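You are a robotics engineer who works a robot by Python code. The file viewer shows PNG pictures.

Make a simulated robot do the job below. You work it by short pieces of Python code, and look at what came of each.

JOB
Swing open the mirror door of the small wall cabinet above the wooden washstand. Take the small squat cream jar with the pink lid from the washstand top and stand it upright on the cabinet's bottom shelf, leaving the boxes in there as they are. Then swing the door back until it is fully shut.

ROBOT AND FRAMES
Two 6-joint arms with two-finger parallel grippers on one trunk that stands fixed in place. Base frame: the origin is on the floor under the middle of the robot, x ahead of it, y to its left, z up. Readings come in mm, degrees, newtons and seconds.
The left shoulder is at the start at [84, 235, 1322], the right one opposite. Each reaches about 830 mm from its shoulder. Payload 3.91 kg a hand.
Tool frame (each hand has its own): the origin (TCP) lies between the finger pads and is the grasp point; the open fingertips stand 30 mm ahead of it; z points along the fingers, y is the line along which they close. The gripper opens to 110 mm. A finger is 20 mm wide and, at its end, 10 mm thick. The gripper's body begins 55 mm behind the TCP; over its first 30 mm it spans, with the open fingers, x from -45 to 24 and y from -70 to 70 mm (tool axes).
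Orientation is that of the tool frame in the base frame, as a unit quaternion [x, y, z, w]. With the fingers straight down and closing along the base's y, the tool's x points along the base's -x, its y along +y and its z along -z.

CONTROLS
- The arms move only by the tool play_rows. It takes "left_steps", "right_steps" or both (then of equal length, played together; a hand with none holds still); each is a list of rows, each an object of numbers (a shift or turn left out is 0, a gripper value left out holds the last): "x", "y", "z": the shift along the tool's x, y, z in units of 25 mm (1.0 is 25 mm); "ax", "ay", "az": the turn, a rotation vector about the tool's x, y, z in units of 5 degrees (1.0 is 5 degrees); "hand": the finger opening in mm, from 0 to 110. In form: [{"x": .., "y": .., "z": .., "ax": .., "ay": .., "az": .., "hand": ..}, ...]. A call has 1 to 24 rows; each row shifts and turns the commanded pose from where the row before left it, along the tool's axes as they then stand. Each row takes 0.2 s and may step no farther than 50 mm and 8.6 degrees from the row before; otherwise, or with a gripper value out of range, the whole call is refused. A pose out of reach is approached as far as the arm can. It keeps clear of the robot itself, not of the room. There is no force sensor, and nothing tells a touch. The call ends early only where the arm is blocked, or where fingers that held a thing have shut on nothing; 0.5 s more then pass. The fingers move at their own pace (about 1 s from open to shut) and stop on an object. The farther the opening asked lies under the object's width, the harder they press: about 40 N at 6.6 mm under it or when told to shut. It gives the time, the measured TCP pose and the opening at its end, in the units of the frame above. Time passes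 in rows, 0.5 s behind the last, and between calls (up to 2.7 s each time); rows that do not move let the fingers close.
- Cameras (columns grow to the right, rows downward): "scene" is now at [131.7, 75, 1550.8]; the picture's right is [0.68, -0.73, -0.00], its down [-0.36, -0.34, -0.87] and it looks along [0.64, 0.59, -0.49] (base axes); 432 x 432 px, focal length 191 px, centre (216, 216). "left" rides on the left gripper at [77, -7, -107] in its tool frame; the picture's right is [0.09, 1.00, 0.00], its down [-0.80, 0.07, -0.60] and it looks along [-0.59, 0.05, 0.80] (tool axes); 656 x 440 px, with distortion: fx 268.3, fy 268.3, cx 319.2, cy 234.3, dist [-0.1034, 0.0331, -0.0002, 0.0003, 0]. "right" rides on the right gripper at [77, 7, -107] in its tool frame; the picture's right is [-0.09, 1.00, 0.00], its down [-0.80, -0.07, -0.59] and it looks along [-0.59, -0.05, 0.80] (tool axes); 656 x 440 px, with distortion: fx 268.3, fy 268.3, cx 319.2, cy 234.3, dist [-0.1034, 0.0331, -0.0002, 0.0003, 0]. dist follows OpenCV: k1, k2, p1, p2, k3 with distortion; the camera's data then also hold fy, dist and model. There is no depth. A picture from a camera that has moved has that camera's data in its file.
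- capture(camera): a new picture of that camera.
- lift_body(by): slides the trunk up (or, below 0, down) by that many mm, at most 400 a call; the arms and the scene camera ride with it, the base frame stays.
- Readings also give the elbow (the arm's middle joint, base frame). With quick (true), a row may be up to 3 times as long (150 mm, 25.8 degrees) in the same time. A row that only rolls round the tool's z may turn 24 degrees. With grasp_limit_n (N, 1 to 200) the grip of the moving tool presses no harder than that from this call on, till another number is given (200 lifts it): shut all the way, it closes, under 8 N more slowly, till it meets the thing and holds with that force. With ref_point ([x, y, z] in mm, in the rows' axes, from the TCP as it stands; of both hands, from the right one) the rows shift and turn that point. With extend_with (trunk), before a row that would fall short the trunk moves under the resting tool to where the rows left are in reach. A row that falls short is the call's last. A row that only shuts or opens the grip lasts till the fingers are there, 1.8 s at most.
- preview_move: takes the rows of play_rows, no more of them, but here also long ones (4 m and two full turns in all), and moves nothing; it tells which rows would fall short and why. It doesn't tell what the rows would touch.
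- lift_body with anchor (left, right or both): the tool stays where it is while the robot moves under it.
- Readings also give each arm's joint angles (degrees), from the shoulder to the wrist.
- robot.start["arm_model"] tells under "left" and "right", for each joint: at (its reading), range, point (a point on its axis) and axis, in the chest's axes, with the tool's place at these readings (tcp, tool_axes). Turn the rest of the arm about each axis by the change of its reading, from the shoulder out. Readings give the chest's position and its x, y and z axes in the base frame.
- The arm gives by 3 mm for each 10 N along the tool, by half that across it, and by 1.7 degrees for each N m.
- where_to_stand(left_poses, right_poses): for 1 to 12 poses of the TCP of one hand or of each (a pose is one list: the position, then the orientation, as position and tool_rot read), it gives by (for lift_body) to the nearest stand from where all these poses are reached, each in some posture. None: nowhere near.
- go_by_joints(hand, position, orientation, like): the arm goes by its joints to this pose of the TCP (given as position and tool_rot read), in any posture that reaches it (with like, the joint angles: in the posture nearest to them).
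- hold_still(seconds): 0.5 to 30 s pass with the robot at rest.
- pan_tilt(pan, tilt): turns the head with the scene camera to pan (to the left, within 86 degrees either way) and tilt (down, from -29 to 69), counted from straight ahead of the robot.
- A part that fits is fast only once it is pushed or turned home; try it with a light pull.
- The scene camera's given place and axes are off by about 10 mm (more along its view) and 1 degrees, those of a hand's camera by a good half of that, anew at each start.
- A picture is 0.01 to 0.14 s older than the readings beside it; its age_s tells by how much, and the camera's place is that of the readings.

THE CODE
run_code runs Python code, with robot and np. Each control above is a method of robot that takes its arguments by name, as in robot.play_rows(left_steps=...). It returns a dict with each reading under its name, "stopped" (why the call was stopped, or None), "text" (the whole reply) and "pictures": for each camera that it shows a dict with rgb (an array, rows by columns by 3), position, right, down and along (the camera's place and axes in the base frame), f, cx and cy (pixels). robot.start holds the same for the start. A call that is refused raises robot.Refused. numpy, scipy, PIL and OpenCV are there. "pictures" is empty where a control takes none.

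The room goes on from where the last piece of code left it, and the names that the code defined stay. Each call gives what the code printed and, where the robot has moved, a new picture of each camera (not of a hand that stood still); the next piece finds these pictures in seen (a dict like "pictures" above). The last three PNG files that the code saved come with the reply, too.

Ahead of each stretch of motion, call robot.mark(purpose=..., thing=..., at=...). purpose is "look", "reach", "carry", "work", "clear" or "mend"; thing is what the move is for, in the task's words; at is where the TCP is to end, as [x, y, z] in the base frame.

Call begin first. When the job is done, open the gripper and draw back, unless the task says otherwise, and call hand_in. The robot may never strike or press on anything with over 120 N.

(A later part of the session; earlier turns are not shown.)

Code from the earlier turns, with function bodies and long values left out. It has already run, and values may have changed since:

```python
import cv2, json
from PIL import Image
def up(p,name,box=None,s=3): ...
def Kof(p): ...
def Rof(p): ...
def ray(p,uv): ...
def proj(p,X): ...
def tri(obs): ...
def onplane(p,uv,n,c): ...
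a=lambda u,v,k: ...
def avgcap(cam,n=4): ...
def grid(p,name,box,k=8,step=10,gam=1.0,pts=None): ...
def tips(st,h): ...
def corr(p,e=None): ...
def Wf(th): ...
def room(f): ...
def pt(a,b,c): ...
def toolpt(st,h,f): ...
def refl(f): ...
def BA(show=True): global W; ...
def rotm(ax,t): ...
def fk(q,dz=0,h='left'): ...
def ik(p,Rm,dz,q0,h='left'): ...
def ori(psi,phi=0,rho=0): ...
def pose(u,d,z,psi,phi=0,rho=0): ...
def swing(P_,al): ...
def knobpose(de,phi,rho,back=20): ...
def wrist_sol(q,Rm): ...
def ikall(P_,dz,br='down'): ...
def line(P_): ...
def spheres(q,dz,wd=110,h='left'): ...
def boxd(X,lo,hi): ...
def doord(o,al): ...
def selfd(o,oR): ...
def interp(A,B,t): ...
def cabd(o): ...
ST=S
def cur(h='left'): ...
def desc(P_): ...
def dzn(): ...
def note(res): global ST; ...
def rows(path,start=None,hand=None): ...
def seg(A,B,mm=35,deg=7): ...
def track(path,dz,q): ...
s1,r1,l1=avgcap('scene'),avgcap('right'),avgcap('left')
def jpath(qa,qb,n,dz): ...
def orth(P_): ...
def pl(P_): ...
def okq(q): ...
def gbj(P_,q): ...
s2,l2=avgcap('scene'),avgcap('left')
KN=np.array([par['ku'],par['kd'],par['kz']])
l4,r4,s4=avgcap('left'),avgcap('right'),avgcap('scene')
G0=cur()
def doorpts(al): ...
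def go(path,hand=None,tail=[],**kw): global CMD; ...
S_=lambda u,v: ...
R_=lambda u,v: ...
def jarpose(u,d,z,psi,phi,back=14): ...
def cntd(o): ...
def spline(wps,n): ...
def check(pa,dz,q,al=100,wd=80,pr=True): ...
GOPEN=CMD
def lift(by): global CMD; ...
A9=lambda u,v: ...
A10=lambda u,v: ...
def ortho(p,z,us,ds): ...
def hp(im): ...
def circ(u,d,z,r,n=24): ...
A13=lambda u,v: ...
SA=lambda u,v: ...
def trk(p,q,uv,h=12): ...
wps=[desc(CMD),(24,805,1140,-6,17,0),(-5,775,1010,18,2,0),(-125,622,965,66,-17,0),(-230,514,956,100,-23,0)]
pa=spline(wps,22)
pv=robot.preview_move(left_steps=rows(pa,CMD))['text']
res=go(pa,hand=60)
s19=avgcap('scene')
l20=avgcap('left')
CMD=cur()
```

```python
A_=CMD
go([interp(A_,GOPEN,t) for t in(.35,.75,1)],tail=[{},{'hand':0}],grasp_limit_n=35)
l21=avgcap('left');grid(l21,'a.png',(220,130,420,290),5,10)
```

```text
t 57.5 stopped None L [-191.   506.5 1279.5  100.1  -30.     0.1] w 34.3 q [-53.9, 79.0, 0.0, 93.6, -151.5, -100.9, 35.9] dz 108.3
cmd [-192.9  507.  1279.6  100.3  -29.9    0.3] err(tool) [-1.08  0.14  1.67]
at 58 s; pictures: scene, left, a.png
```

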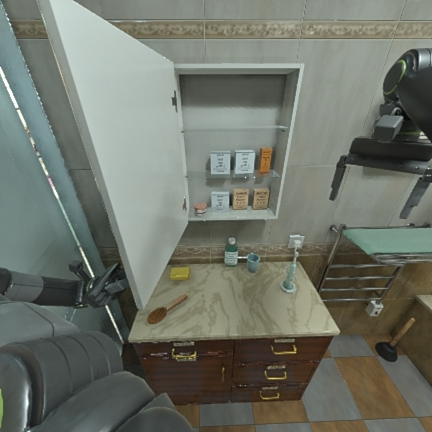

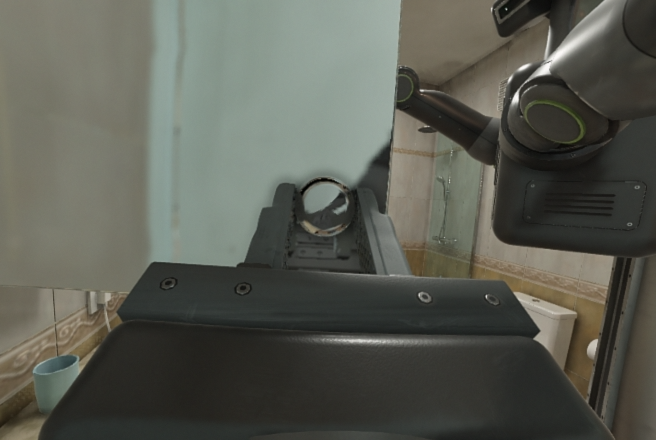

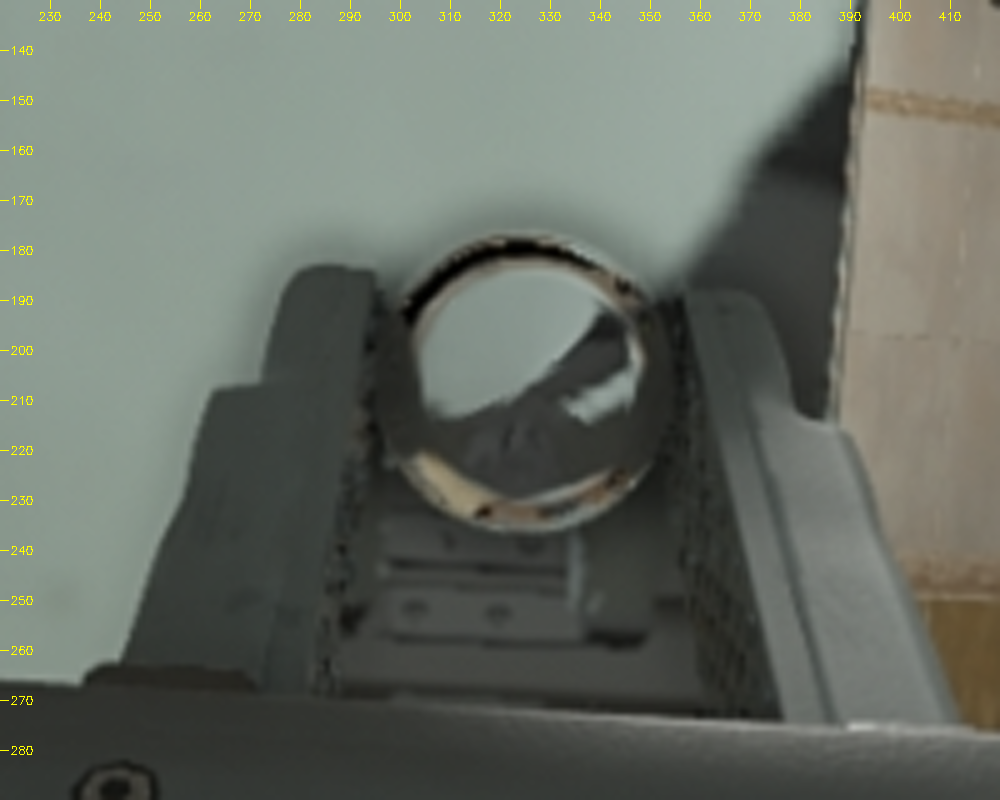

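```python
robot.mark(purpose='work',thing='mirror door',at=G0[0].tolist())
als=[98.5,95.5,91.5,87,82,77,72,67,62,57.5,53,49,45,41,37,32.5,28,23,18,13.5,9.5,6,3.5,2]
pa=[swing(G0,al) for al in als]
pv=robot.preview_move(left_steps=rows(pa,CMD))['text'];print(pv);assert pv.startswith('every')
res=go(pa)
assert res['stopped'] is None and np.linalg.norm(cur()[0]-CMD[0])<7
go([swing(G0,al) for al in(1.1,.4,-.1,-.45)])
l22,r22,s22=avgcap('left'),avgcap('right'),avgcap('scene');ST22=ST
Image.fromarray(np.hstack([l4['rgb'],l22['rgb']])).save('a.png')
Image.fromarray(np.hstack([cv2.resize(p['rgb'][140:440,450:656],None,fx=3,fy=3,interpolation=cv2.INTER_CUBIC) for p in(r4,r22)])).save('b.png')
```

```text
every row is in reach
t 62.6 stopped None L [ 281.1  822.9 1280.     1.   -29.9    0.1] w 34.3 q [47.8, 11.1, 0.0, 41.2, -117.8, -54.1, -62.5] dz 109.4
cmd [ 281.8  816.4 1279.6    2.3  -29.9    0.3] err(tool) [-2.88 -0.79  5.82]
t 63.7 stopped None L [ 282.3  827.2 1279.1    0.1  -30.2   -0. ] w 34.3 q [52.4, 11.6, 0.0, 30.8, -120.2, -57.5, -57.1] dz 109.5
cmd [ 283.7  832.3 1279.6   -0.1  -29.9    0.3] err(tool) [ 2.14 -1.34 -4.69]
at 64 s; pictures: scene, left, a.png, b.png
```

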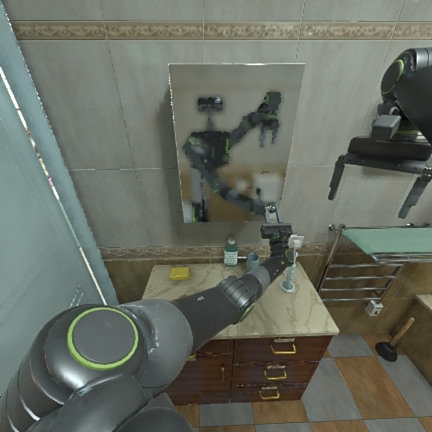

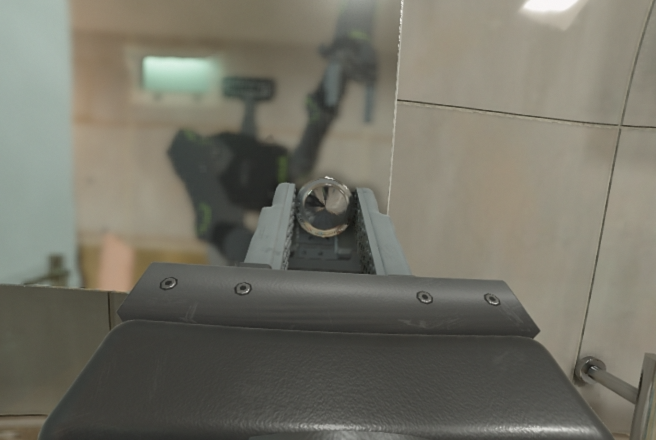

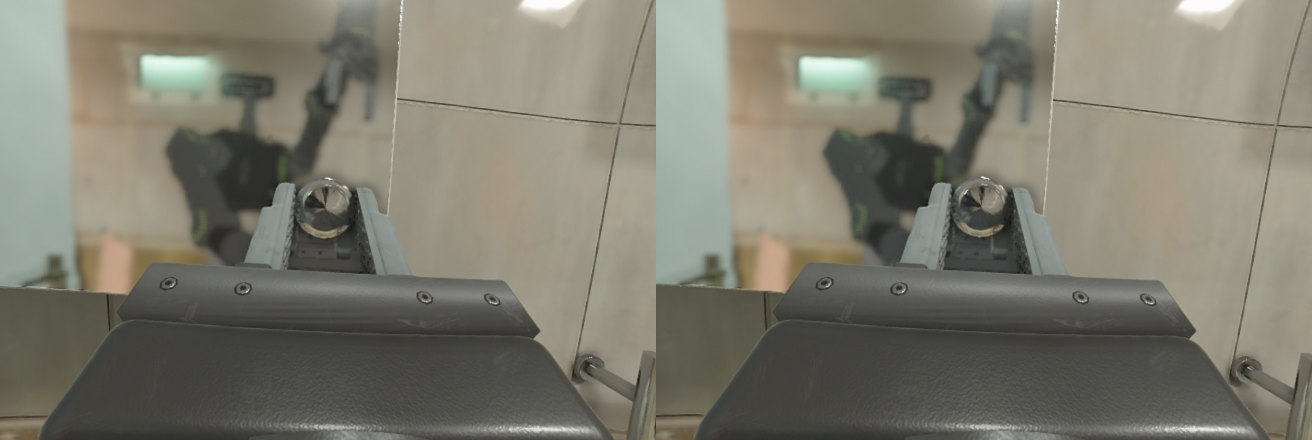

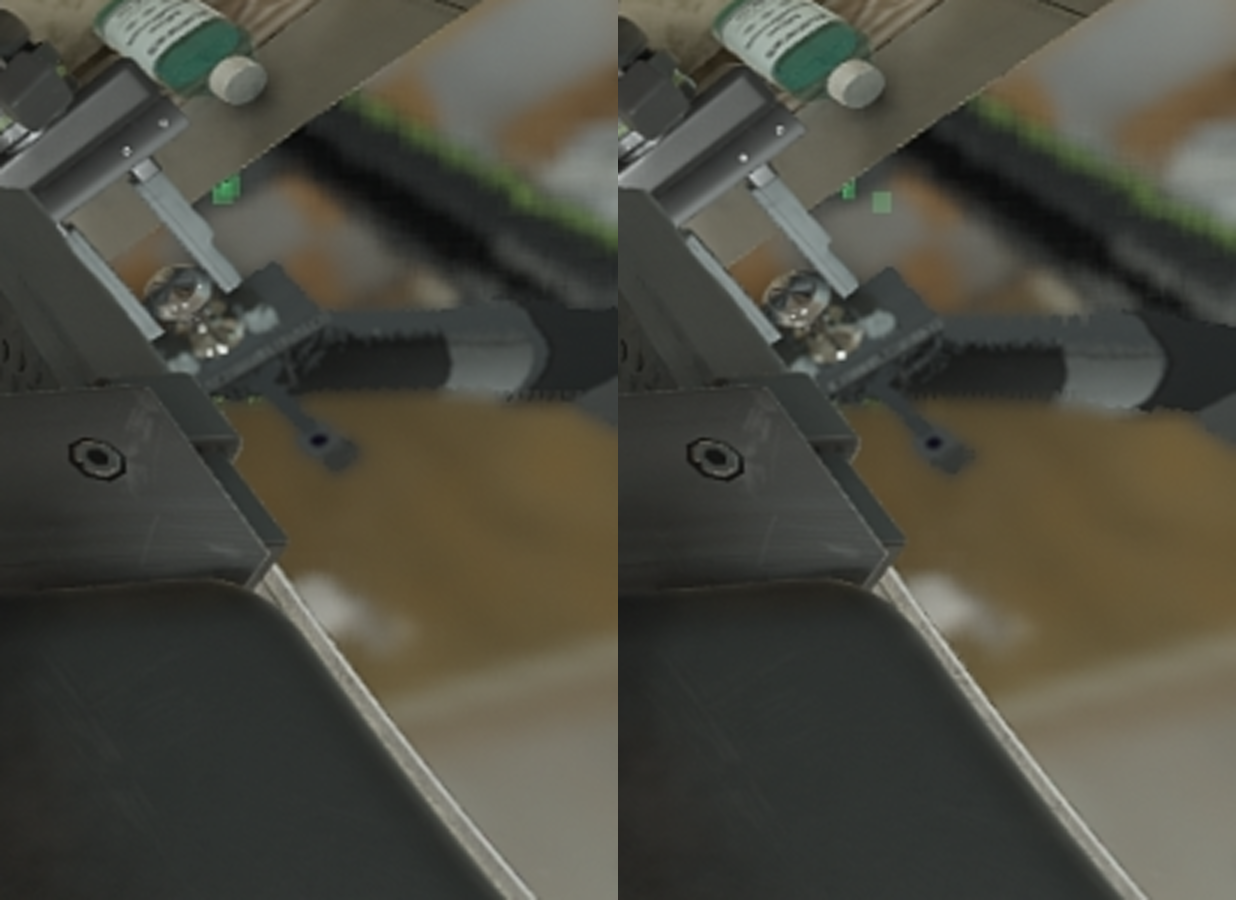

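```python
END=pose(245,700,1215,0,-25)
robot.mark(purpose='clear',thing='mirror door knob',at=END[0].tolist())
M=knobpose(0,-30,0,65)
pa=[CMD]+seg(CMD,M,mm=20)+seg(M,END,mm=30)
pv=robot.preview_move(left_steps=rows(pa,CMD))['text'];print(pv);assert pv.startswith('every')
go(pa,hand=[60]+[60]*2+[90]*(len(pa)-3))
l23,r23,s23=avgcap('left'),avgcap('right'),avgcap('scene')
grid(l23,'a.png',(0,0,656,300),2,20,pts=proj(corr(l23),np.r_[doorpts(0),[W@KN]]))
Image.fromarray(np.hstack([cv2.resize(p['rgb'][50:350,120:340],None,fx=3,fy=3,interpolation=cv2.INTER_CUBIC) for p in(s2,s23)])).save('b.png')
Image.fromarray(np.hstack([cv2.resize(p['rgb'][0:440,350:656],None,fx=2,fy=2,interpolation=cv2.INTER_CUBIC) for p in(r1,r23)])).save('c.png')
```

```text
every row is in reach
t 66.4 stopped None L [ 244.6  699.5 1215.3   -0.1  -24.6    0.1] w 90.2 q [25.6, 0.5, 0.0, 72.2, -114.3, -51.9, -79.0] dz 110.5
cmd [ 245.  700. 1215.   -0.  -25.   -0.] err(tool) [ 0.46 -0.36 -0.29]
at 66 s; pictures: scene, right, left, a.png, b.png, c.png
```

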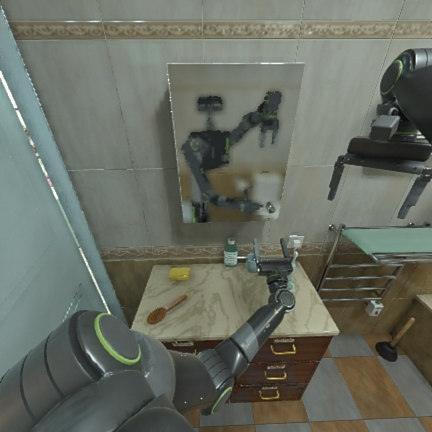

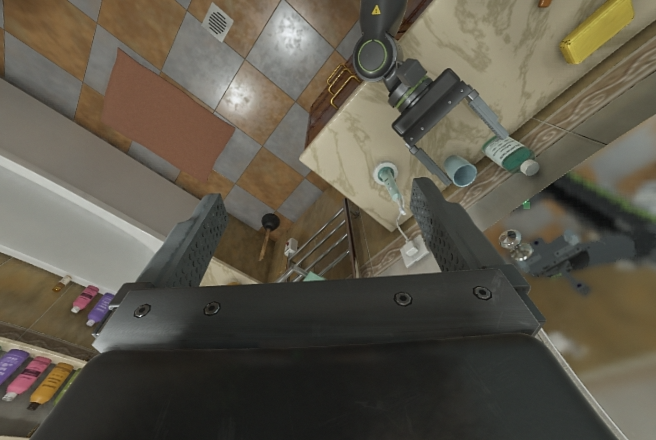

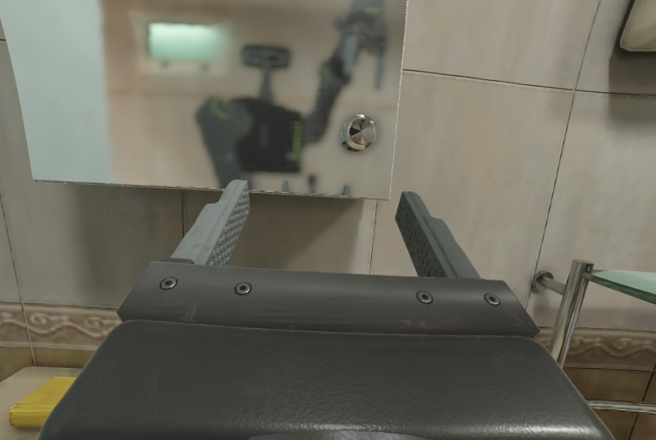

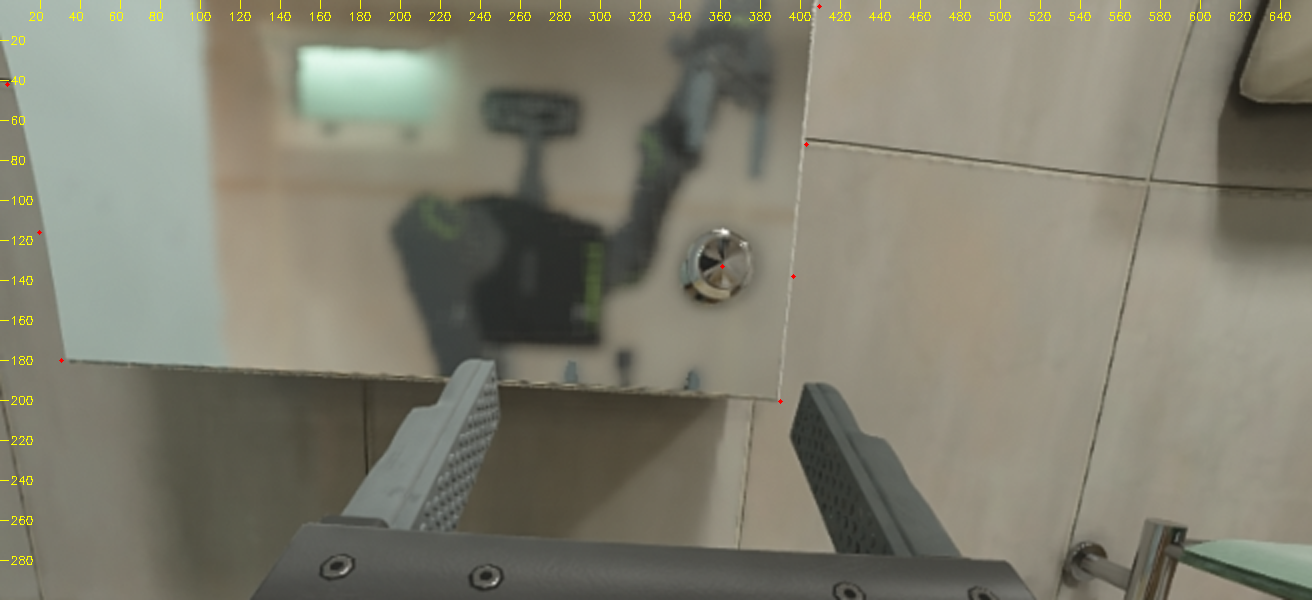

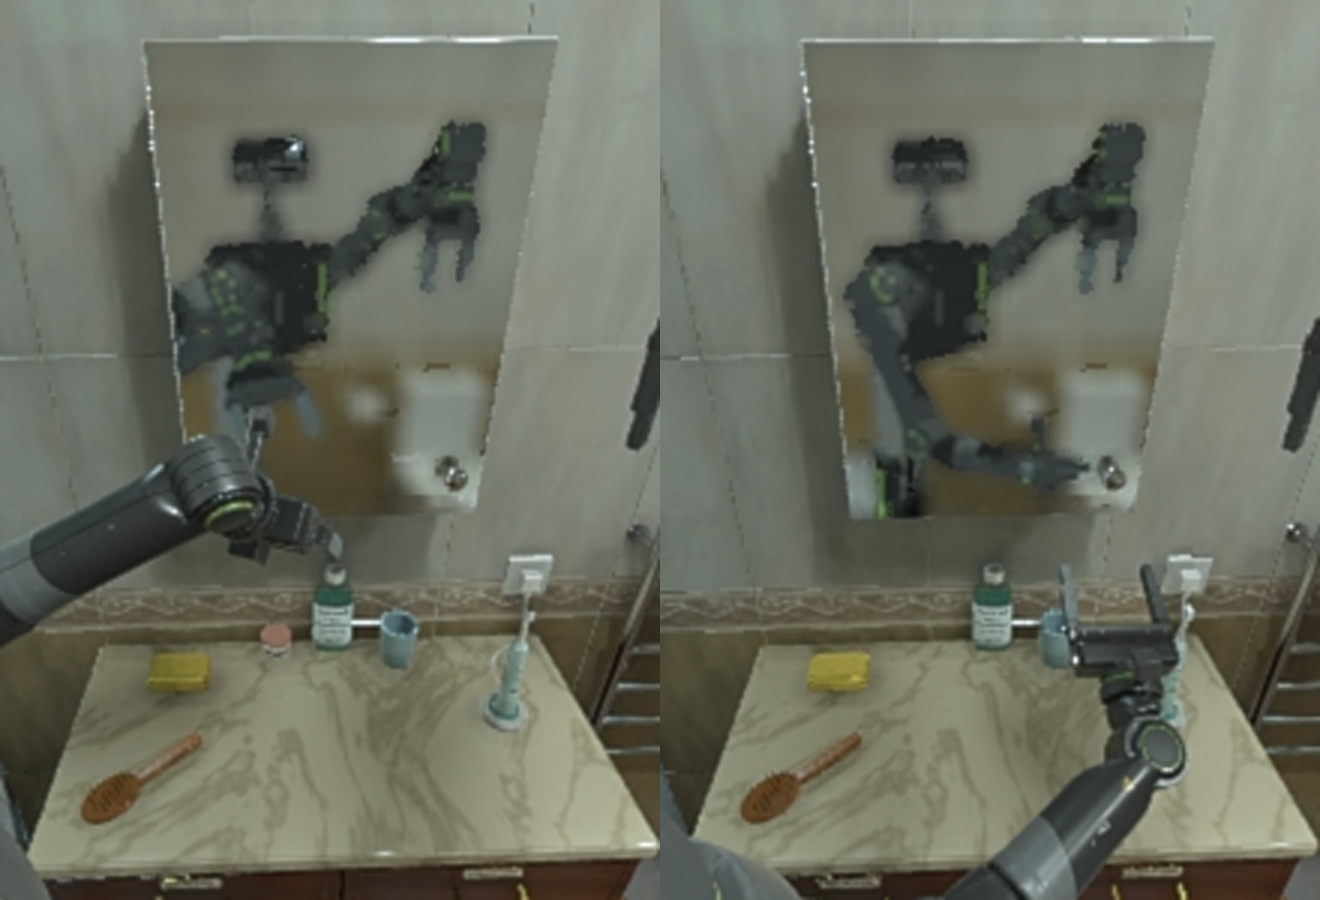

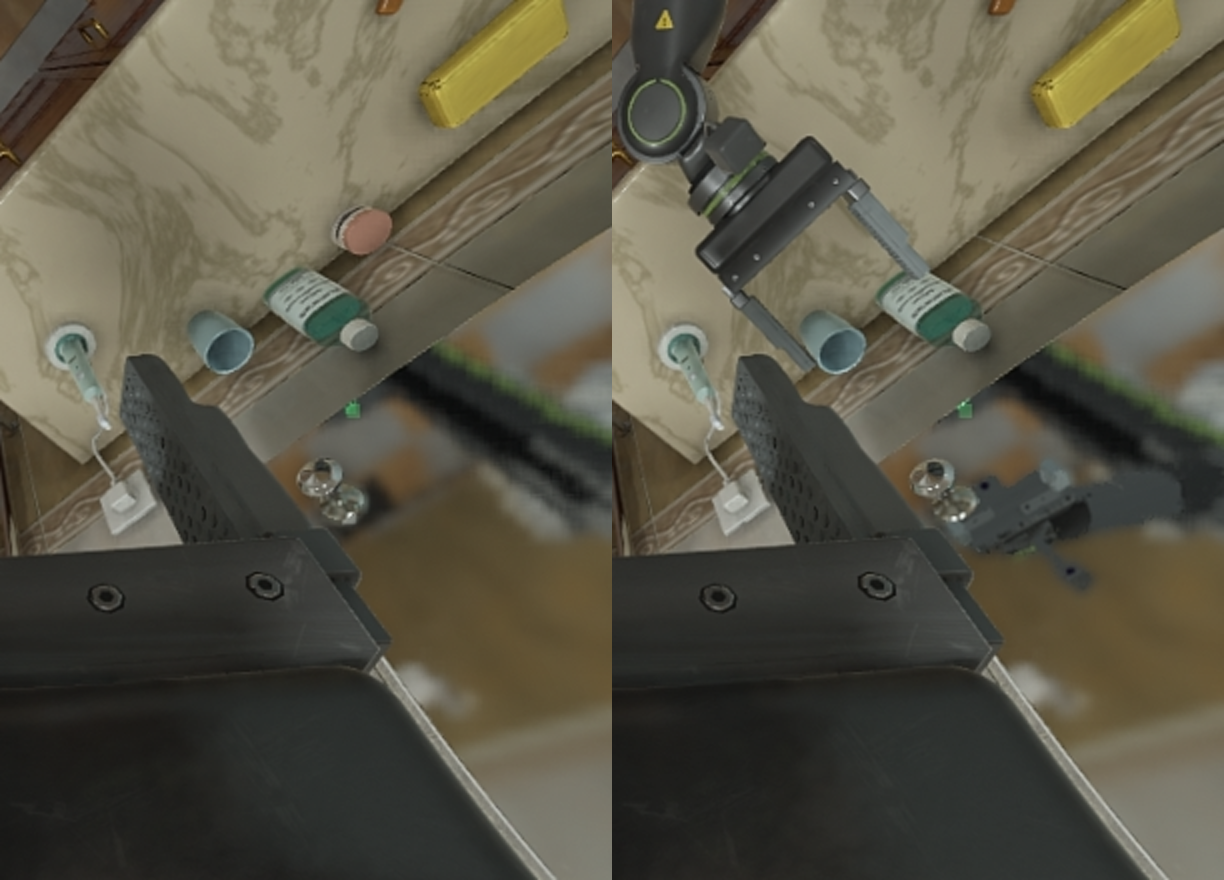

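Request:
hand_in()

```text
Handed in.
```

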